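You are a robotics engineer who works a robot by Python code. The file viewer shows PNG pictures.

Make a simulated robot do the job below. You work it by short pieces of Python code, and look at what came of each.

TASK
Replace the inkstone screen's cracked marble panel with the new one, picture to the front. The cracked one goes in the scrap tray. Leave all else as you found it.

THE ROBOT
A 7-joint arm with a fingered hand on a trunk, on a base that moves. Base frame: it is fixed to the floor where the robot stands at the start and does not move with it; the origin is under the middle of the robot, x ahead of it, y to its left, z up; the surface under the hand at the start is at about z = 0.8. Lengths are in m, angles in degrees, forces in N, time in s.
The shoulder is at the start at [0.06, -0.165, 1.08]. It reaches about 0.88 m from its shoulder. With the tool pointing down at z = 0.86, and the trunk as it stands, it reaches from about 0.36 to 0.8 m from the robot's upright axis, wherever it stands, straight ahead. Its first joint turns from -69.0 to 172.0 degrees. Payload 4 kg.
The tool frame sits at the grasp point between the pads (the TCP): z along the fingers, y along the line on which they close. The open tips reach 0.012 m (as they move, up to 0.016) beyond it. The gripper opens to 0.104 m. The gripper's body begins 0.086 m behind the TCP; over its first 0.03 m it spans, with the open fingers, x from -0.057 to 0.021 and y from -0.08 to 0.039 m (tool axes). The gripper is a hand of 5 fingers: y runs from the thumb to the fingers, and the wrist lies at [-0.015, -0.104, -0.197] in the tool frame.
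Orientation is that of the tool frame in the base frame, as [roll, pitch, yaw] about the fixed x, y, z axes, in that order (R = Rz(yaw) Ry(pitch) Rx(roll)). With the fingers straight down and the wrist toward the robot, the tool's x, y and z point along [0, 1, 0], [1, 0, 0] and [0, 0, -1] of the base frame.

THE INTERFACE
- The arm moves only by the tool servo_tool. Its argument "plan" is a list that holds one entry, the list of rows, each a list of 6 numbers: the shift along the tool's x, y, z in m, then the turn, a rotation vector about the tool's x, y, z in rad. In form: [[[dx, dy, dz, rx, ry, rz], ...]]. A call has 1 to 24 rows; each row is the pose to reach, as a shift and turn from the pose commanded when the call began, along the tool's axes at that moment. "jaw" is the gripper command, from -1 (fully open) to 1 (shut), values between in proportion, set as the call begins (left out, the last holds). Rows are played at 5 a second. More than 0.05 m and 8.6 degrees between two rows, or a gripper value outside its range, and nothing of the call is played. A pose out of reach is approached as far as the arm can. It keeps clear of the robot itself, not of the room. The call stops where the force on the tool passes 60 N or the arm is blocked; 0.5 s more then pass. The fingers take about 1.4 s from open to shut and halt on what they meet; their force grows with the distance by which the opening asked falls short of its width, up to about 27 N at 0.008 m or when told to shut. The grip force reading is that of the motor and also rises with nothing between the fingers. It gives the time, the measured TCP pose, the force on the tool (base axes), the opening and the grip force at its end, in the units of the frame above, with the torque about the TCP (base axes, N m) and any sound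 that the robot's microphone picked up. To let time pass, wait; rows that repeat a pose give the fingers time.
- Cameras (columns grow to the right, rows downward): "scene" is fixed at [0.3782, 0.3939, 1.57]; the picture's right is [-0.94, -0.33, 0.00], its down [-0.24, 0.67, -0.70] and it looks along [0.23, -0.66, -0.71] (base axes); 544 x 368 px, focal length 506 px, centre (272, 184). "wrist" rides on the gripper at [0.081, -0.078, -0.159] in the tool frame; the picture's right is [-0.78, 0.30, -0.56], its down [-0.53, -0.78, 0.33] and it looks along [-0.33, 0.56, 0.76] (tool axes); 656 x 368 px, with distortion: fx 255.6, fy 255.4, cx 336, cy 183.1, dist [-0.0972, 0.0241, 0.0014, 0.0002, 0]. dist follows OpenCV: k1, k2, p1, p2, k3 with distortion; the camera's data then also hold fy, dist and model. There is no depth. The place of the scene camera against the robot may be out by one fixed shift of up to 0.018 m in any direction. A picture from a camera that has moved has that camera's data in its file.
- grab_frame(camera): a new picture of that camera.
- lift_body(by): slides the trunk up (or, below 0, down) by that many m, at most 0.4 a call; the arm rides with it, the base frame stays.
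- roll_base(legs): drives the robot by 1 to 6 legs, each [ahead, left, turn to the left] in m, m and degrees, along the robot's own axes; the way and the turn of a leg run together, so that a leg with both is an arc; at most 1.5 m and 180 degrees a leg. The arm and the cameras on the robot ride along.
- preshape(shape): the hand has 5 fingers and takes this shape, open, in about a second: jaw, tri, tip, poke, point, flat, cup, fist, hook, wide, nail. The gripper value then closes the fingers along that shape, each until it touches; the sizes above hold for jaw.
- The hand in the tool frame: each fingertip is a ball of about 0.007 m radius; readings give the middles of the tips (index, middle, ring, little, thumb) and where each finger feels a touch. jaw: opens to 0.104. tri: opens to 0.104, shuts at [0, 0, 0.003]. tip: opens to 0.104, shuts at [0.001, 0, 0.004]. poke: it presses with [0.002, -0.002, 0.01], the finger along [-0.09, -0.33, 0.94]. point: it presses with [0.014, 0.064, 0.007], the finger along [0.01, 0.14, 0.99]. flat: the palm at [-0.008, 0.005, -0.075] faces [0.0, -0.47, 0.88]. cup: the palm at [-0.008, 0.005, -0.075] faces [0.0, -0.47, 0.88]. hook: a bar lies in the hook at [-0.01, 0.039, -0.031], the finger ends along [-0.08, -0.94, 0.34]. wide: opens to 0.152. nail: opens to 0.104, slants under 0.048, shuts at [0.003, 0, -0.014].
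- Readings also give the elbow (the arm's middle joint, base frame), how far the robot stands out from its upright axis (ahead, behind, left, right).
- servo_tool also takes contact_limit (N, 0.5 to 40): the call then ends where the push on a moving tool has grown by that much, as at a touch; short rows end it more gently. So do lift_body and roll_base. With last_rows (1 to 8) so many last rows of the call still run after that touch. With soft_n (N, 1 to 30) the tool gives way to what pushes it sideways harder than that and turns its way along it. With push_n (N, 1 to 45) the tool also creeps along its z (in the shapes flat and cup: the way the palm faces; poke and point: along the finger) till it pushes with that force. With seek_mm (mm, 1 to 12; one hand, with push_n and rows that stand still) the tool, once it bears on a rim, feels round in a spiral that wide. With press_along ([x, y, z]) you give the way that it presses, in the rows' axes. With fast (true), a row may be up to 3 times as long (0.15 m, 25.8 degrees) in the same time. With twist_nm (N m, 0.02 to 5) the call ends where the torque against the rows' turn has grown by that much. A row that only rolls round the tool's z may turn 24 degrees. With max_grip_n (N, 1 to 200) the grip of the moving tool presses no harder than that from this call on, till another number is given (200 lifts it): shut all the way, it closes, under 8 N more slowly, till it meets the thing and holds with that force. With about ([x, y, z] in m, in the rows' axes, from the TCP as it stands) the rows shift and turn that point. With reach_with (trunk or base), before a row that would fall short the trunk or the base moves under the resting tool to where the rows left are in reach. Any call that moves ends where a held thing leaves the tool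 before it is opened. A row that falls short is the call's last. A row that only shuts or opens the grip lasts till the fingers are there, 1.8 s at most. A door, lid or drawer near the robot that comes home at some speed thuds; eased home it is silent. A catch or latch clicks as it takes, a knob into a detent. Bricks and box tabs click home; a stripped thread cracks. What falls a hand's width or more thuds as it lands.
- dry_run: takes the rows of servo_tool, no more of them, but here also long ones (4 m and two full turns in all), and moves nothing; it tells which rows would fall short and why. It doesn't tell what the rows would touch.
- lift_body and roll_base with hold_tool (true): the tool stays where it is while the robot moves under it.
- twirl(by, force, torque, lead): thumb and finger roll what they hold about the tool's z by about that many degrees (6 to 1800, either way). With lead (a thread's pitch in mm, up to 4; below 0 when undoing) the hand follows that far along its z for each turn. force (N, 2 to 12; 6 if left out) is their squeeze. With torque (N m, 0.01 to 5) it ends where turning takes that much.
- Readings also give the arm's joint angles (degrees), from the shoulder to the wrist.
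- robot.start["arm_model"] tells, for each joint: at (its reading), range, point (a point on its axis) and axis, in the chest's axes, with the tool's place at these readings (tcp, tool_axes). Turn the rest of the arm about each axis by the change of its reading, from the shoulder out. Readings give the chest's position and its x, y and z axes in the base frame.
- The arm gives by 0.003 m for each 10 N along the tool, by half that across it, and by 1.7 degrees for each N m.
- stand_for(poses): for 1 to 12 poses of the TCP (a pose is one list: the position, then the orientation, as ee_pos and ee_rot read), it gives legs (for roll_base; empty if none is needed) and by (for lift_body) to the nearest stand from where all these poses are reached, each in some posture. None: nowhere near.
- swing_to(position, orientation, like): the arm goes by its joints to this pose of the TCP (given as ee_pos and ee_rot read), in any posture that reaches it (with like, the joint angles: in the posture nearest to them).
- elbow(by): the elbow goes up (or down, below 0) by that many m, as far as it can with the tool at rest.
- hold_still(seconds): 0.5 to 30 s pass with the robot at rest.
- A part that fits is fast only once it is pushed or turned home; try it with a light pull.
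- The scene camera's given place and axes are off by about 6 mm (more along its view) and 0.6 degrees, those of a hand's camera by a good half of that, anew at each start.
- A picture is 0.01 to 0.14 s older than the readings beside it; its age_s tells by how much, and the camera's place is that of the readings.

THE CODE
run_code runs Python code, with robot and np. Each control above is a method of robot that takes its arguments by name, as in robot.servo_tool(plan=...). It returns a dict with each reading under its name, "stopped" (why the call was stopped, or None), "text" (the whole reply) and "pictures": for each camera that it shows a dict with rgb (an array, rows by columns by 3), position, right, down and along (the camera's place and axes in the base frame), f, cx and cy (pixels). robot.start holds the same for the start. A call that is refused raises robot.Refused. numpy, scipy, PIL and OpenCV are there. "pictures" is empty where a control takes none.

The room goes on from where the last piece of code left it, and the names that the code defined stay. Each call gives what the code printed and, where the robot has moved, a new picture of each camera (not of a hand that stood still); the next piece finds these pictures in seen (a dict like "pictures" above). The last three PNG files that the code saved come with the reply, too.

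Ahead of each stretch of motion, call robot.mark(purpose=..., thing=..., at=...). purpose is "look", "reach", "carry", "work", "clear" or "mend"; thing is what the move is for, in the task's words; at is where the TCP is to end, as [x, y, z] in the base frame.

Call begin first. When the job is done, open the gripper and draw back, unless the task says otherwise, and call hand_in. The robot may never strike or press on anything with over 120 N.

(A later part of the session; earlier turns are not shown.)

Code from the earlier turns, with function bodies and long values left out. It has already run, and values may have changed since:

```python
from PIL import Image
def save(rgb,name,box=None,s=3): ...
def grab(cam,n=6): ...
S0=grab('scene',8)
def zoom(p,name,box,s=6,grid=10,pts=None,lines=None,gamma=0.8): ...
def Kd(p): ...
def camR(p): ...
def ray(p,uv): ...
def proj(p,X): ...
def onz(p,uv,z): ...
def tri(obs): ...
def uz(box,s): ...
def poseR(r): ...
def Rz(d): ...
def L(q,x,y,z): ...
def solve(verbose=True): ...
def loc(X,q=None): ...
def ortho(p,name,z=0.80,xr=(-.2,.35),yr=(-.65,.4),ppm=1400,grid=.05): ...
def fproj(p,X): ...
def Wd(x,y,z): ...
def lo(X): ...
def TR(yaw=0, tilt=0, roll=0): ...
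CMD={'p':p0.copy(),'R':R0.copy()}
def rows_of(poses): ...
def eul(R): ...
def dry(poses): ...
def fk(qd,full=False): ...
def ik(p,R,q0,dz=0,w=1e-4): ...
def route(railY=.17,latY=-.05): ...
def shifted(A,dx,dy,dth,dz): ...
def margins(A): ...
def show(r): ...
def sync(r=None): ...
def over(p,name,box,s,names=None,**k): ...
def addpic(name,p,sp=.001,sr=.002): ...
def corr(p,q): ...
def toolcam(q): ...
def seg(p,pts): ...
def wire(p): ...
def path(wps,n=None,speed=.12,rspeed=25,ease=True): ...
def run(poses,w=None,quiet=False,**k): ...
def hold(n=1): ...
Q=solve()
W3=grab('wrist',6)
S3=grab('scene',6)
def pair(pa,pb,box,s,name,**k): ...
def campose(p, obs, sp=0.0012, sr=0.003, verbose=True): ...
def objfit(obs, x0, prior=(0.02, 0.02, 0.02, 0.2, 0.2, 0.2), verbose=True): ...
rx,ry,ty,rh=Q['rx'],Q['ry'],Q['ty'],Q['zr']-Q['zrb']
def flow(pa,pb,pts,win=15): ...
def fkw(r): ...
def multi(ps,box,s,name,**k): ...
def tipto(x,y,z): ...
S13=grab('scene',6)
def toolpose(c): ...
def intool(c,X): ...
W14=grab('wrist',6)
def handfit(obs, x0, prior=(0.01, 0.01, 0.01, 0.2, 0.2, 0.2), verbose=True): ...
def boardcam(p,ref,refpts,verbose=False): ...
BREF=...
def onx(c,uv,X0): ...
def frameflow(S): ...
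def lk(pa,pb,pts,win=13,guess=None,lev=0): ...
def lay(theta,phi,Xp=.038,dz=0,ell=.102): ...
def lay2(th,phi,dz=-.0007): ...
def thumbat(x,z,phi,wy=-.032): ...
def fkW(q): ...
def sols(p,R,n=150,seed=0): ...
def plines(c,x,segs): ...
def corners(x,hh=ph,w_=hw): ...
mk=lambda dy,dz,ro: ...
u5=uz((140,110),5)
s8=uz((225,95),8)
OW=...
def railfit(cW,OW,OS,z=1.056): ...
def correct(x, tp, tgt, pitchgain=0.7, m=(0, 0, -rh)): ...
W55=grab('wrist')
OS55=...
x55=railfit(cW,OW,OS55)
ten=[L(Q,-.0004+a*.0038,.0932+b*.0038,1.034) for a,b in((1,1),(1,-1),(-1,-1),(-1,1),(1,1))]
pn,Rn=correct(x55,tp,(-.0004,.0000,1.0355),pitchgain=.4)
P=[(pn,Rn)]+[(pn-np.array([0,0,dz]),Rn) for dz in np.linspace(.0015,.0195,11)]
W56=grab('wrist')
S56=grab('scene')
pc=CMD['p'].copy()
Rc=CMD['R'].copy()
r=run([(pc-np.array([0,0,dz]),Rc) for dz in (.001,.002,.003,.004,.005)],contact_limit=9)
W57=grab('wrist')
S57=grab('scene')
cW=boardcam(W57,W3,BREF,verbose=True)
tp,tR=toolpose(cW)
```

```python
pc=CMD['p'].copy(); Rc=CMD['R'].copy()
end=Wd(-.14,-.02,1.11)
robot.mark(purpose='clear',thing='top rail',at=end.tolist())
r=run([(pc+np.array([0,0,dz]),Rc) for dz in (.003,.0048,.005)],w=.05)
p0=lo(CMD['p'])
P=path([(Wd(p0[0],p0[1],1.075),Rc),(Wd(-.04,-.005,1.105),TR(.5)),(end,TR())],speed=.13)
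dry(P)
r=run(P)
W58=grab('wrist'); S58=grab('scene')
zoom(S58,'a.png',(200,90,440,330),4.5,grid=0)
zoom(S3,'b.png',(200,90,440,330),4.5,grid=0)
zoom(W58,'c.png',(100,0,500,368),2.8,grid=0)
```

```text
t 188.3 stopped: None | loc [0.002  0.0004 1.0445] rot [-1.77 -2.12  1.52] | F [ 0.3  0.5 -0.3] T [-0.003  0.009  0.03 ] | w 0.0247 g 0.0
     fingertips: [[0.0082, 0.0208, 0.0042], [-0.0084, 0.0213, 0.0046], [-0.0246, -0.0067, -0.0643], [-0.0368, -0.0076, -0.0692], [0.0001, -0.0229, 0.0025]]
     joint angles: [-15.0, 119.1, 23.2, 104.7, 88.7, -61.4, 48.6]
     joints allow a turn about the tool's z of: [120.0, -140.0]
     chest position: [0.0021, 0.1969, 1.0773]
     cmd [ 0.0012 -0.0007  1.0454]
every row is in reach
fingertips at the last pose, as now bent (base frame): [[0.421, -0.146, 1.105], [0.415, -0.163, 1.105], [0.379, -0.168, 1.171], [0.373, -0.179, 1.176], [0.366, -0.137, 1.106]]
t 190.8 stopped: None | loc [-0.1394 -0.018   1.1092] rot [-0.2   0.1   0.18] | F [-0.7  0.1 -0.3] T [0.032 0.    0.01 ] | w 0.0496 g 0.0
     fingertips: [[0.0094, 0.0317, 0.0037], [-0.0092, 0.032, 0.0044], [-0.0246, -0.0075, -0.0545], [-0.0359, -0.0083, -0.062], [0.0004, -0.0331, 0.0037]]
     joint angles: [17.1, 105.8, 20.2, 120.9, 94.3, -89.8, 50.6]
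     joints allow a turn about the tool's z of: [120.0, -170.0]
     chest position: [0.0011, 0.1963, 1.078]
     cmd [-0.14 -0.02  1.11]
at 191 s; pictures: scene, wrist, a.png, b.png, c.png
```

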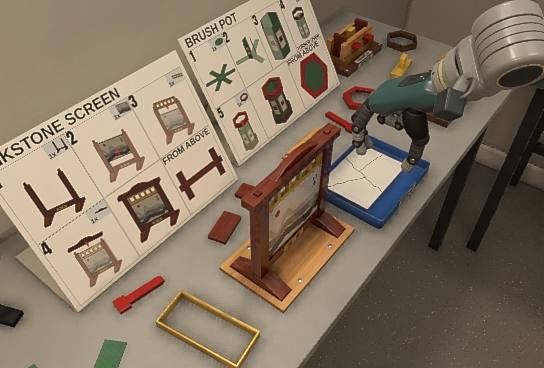

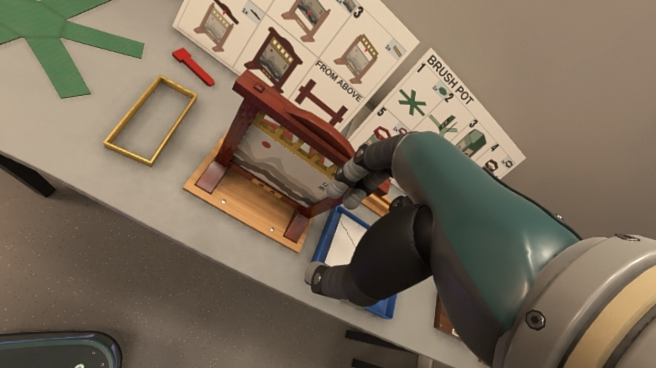

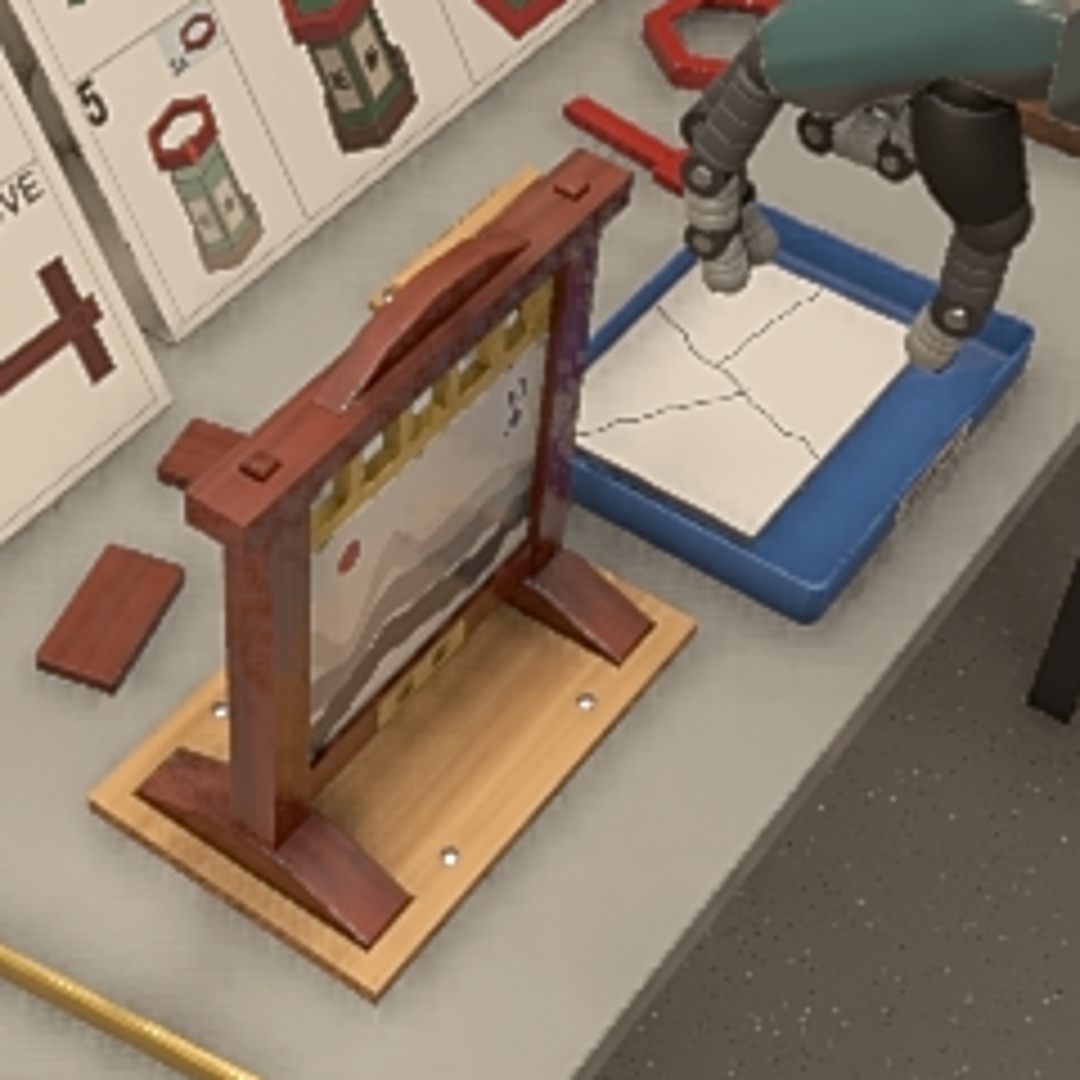

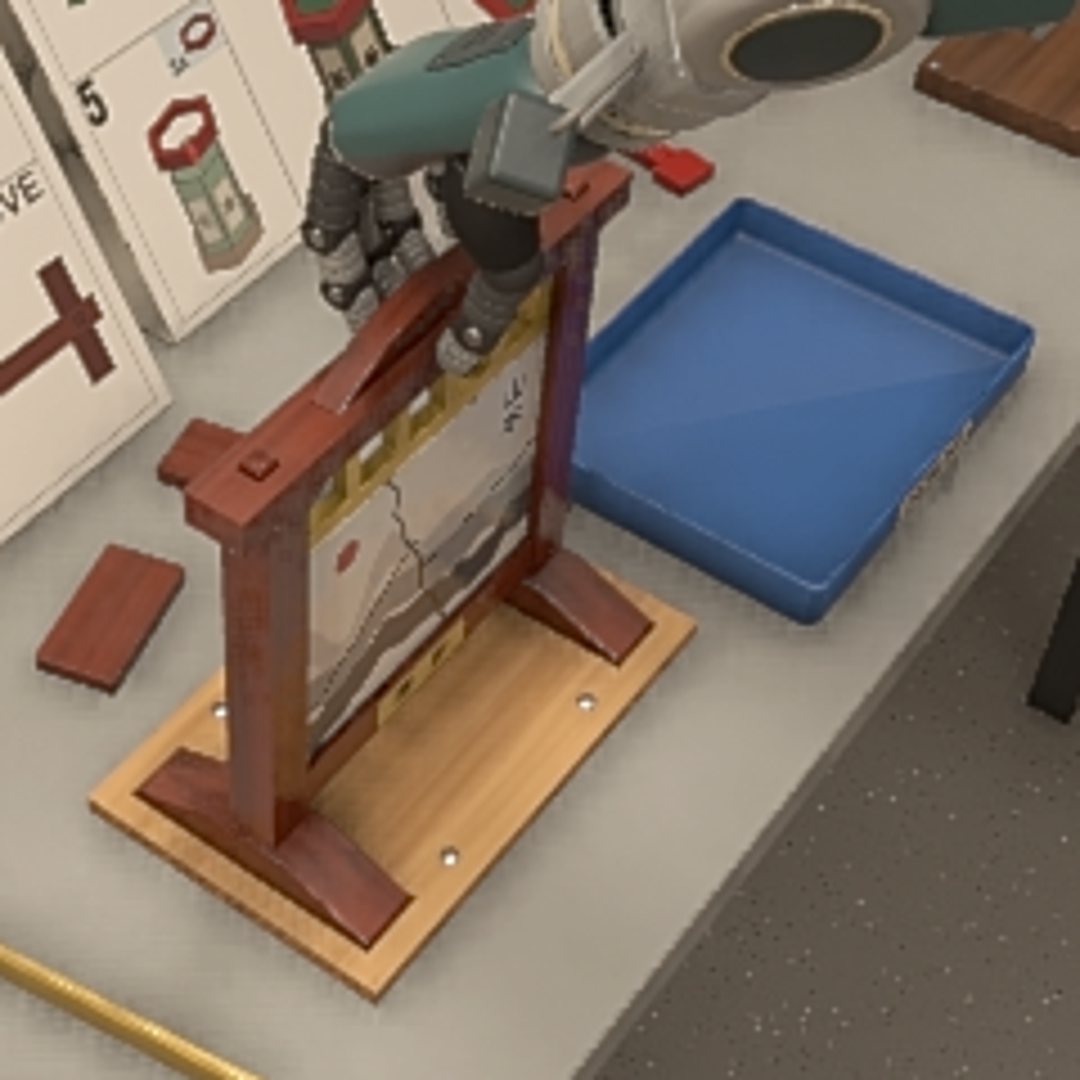

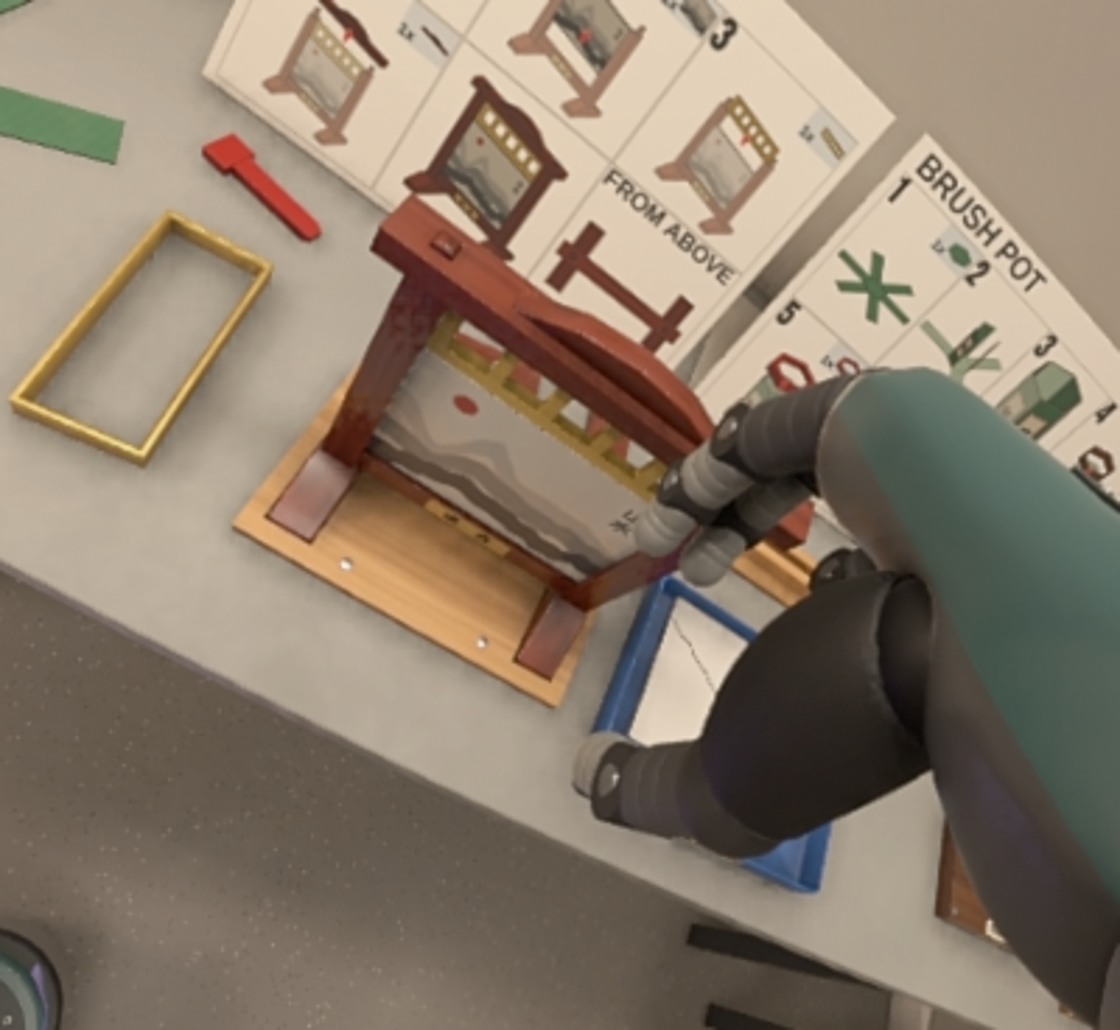

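```python
a=S0['rgb'].astype(float); b=S58['rgb'].astype(float)
b2=b*np.median(a/(b+1),axis=(0,1))
d=np.clip(np.abs(a-b2).max(2)*4,0,255).astype(np.uint8)
Image.fromarray(np.vstack([np.hstack([S0['rgb'],S58['rgb']]),np.hstack([np.dstack([d]*3),np.zeros_like(S0['rgb'])])])).resize((1632,1104),Image.BICUBIC).save('a.png')
print(flow(S3,S58,[(254,206),(241,199),(257,193),(339,128),(282,299),(337,236)],9).round(2))
```

```text
[[ 0.43  0.42]
 [ 0.31  0.07]
 [ 0.45  0.17]
 [ 0.26  0.18]
 [-0.05 -0.06]
 [ 0.03 -0.13]]
at 191 s; pictures: a.png
```

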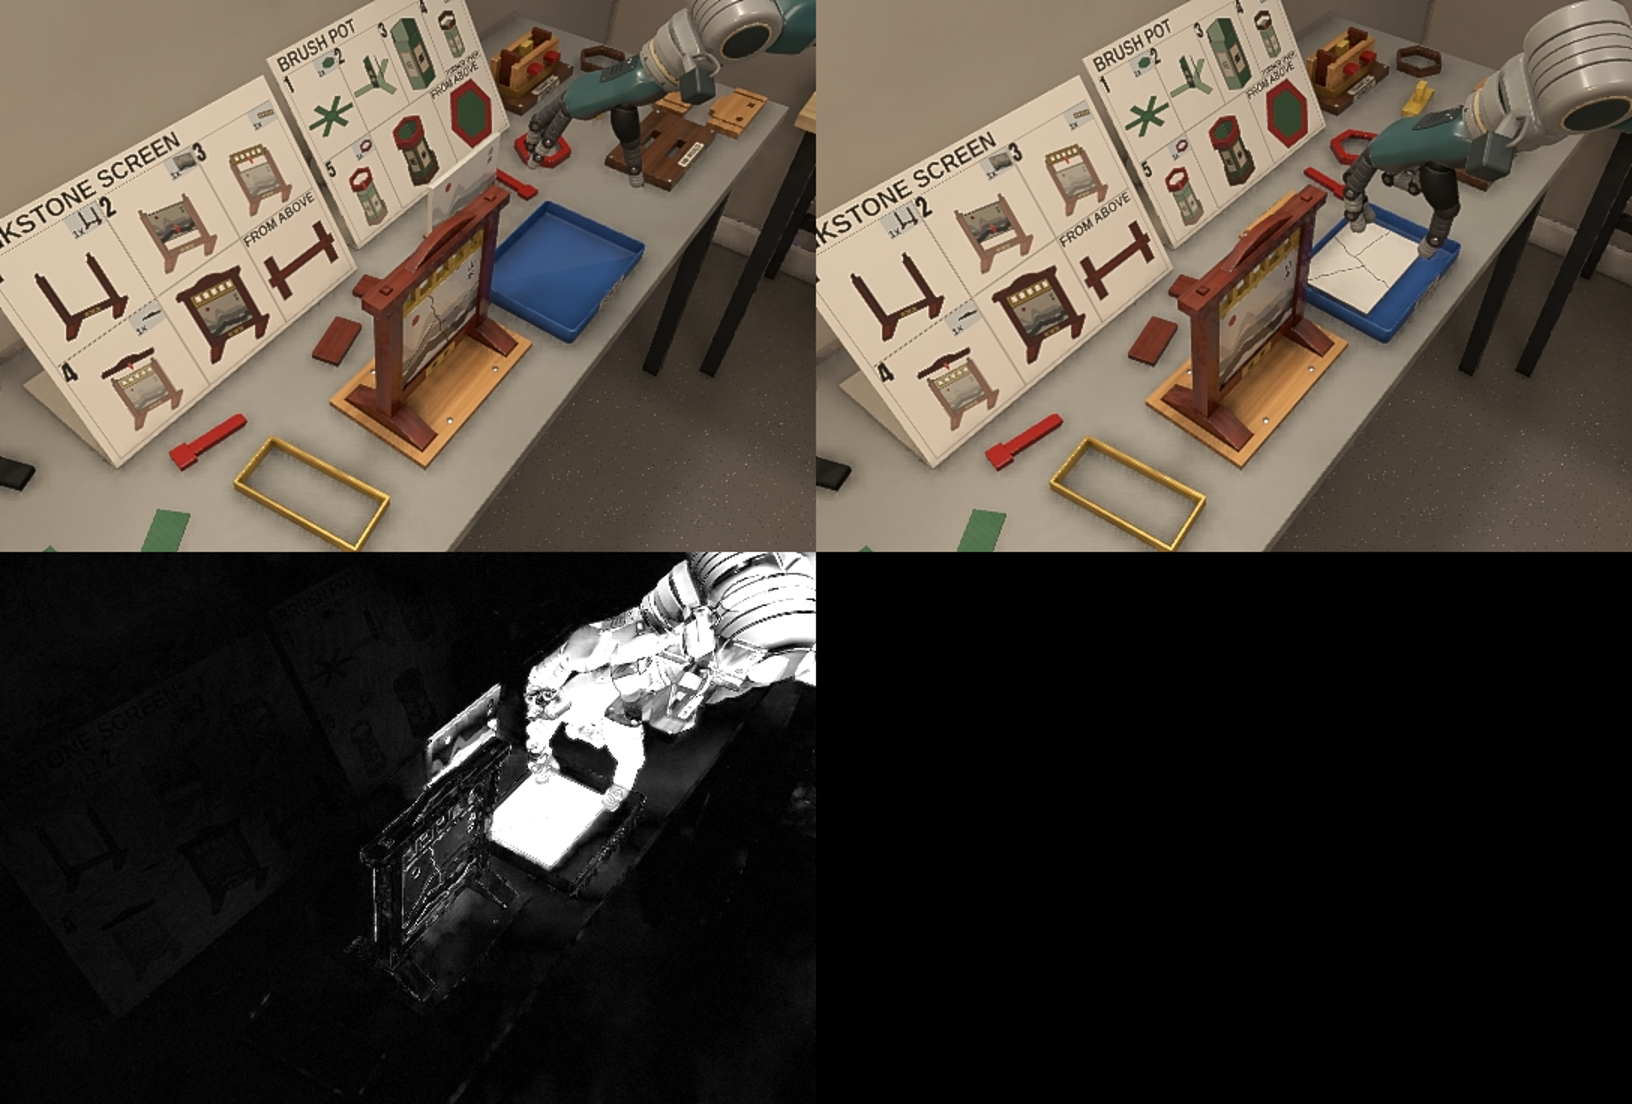

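Request:
hand_in()

```text
Handed in.
```

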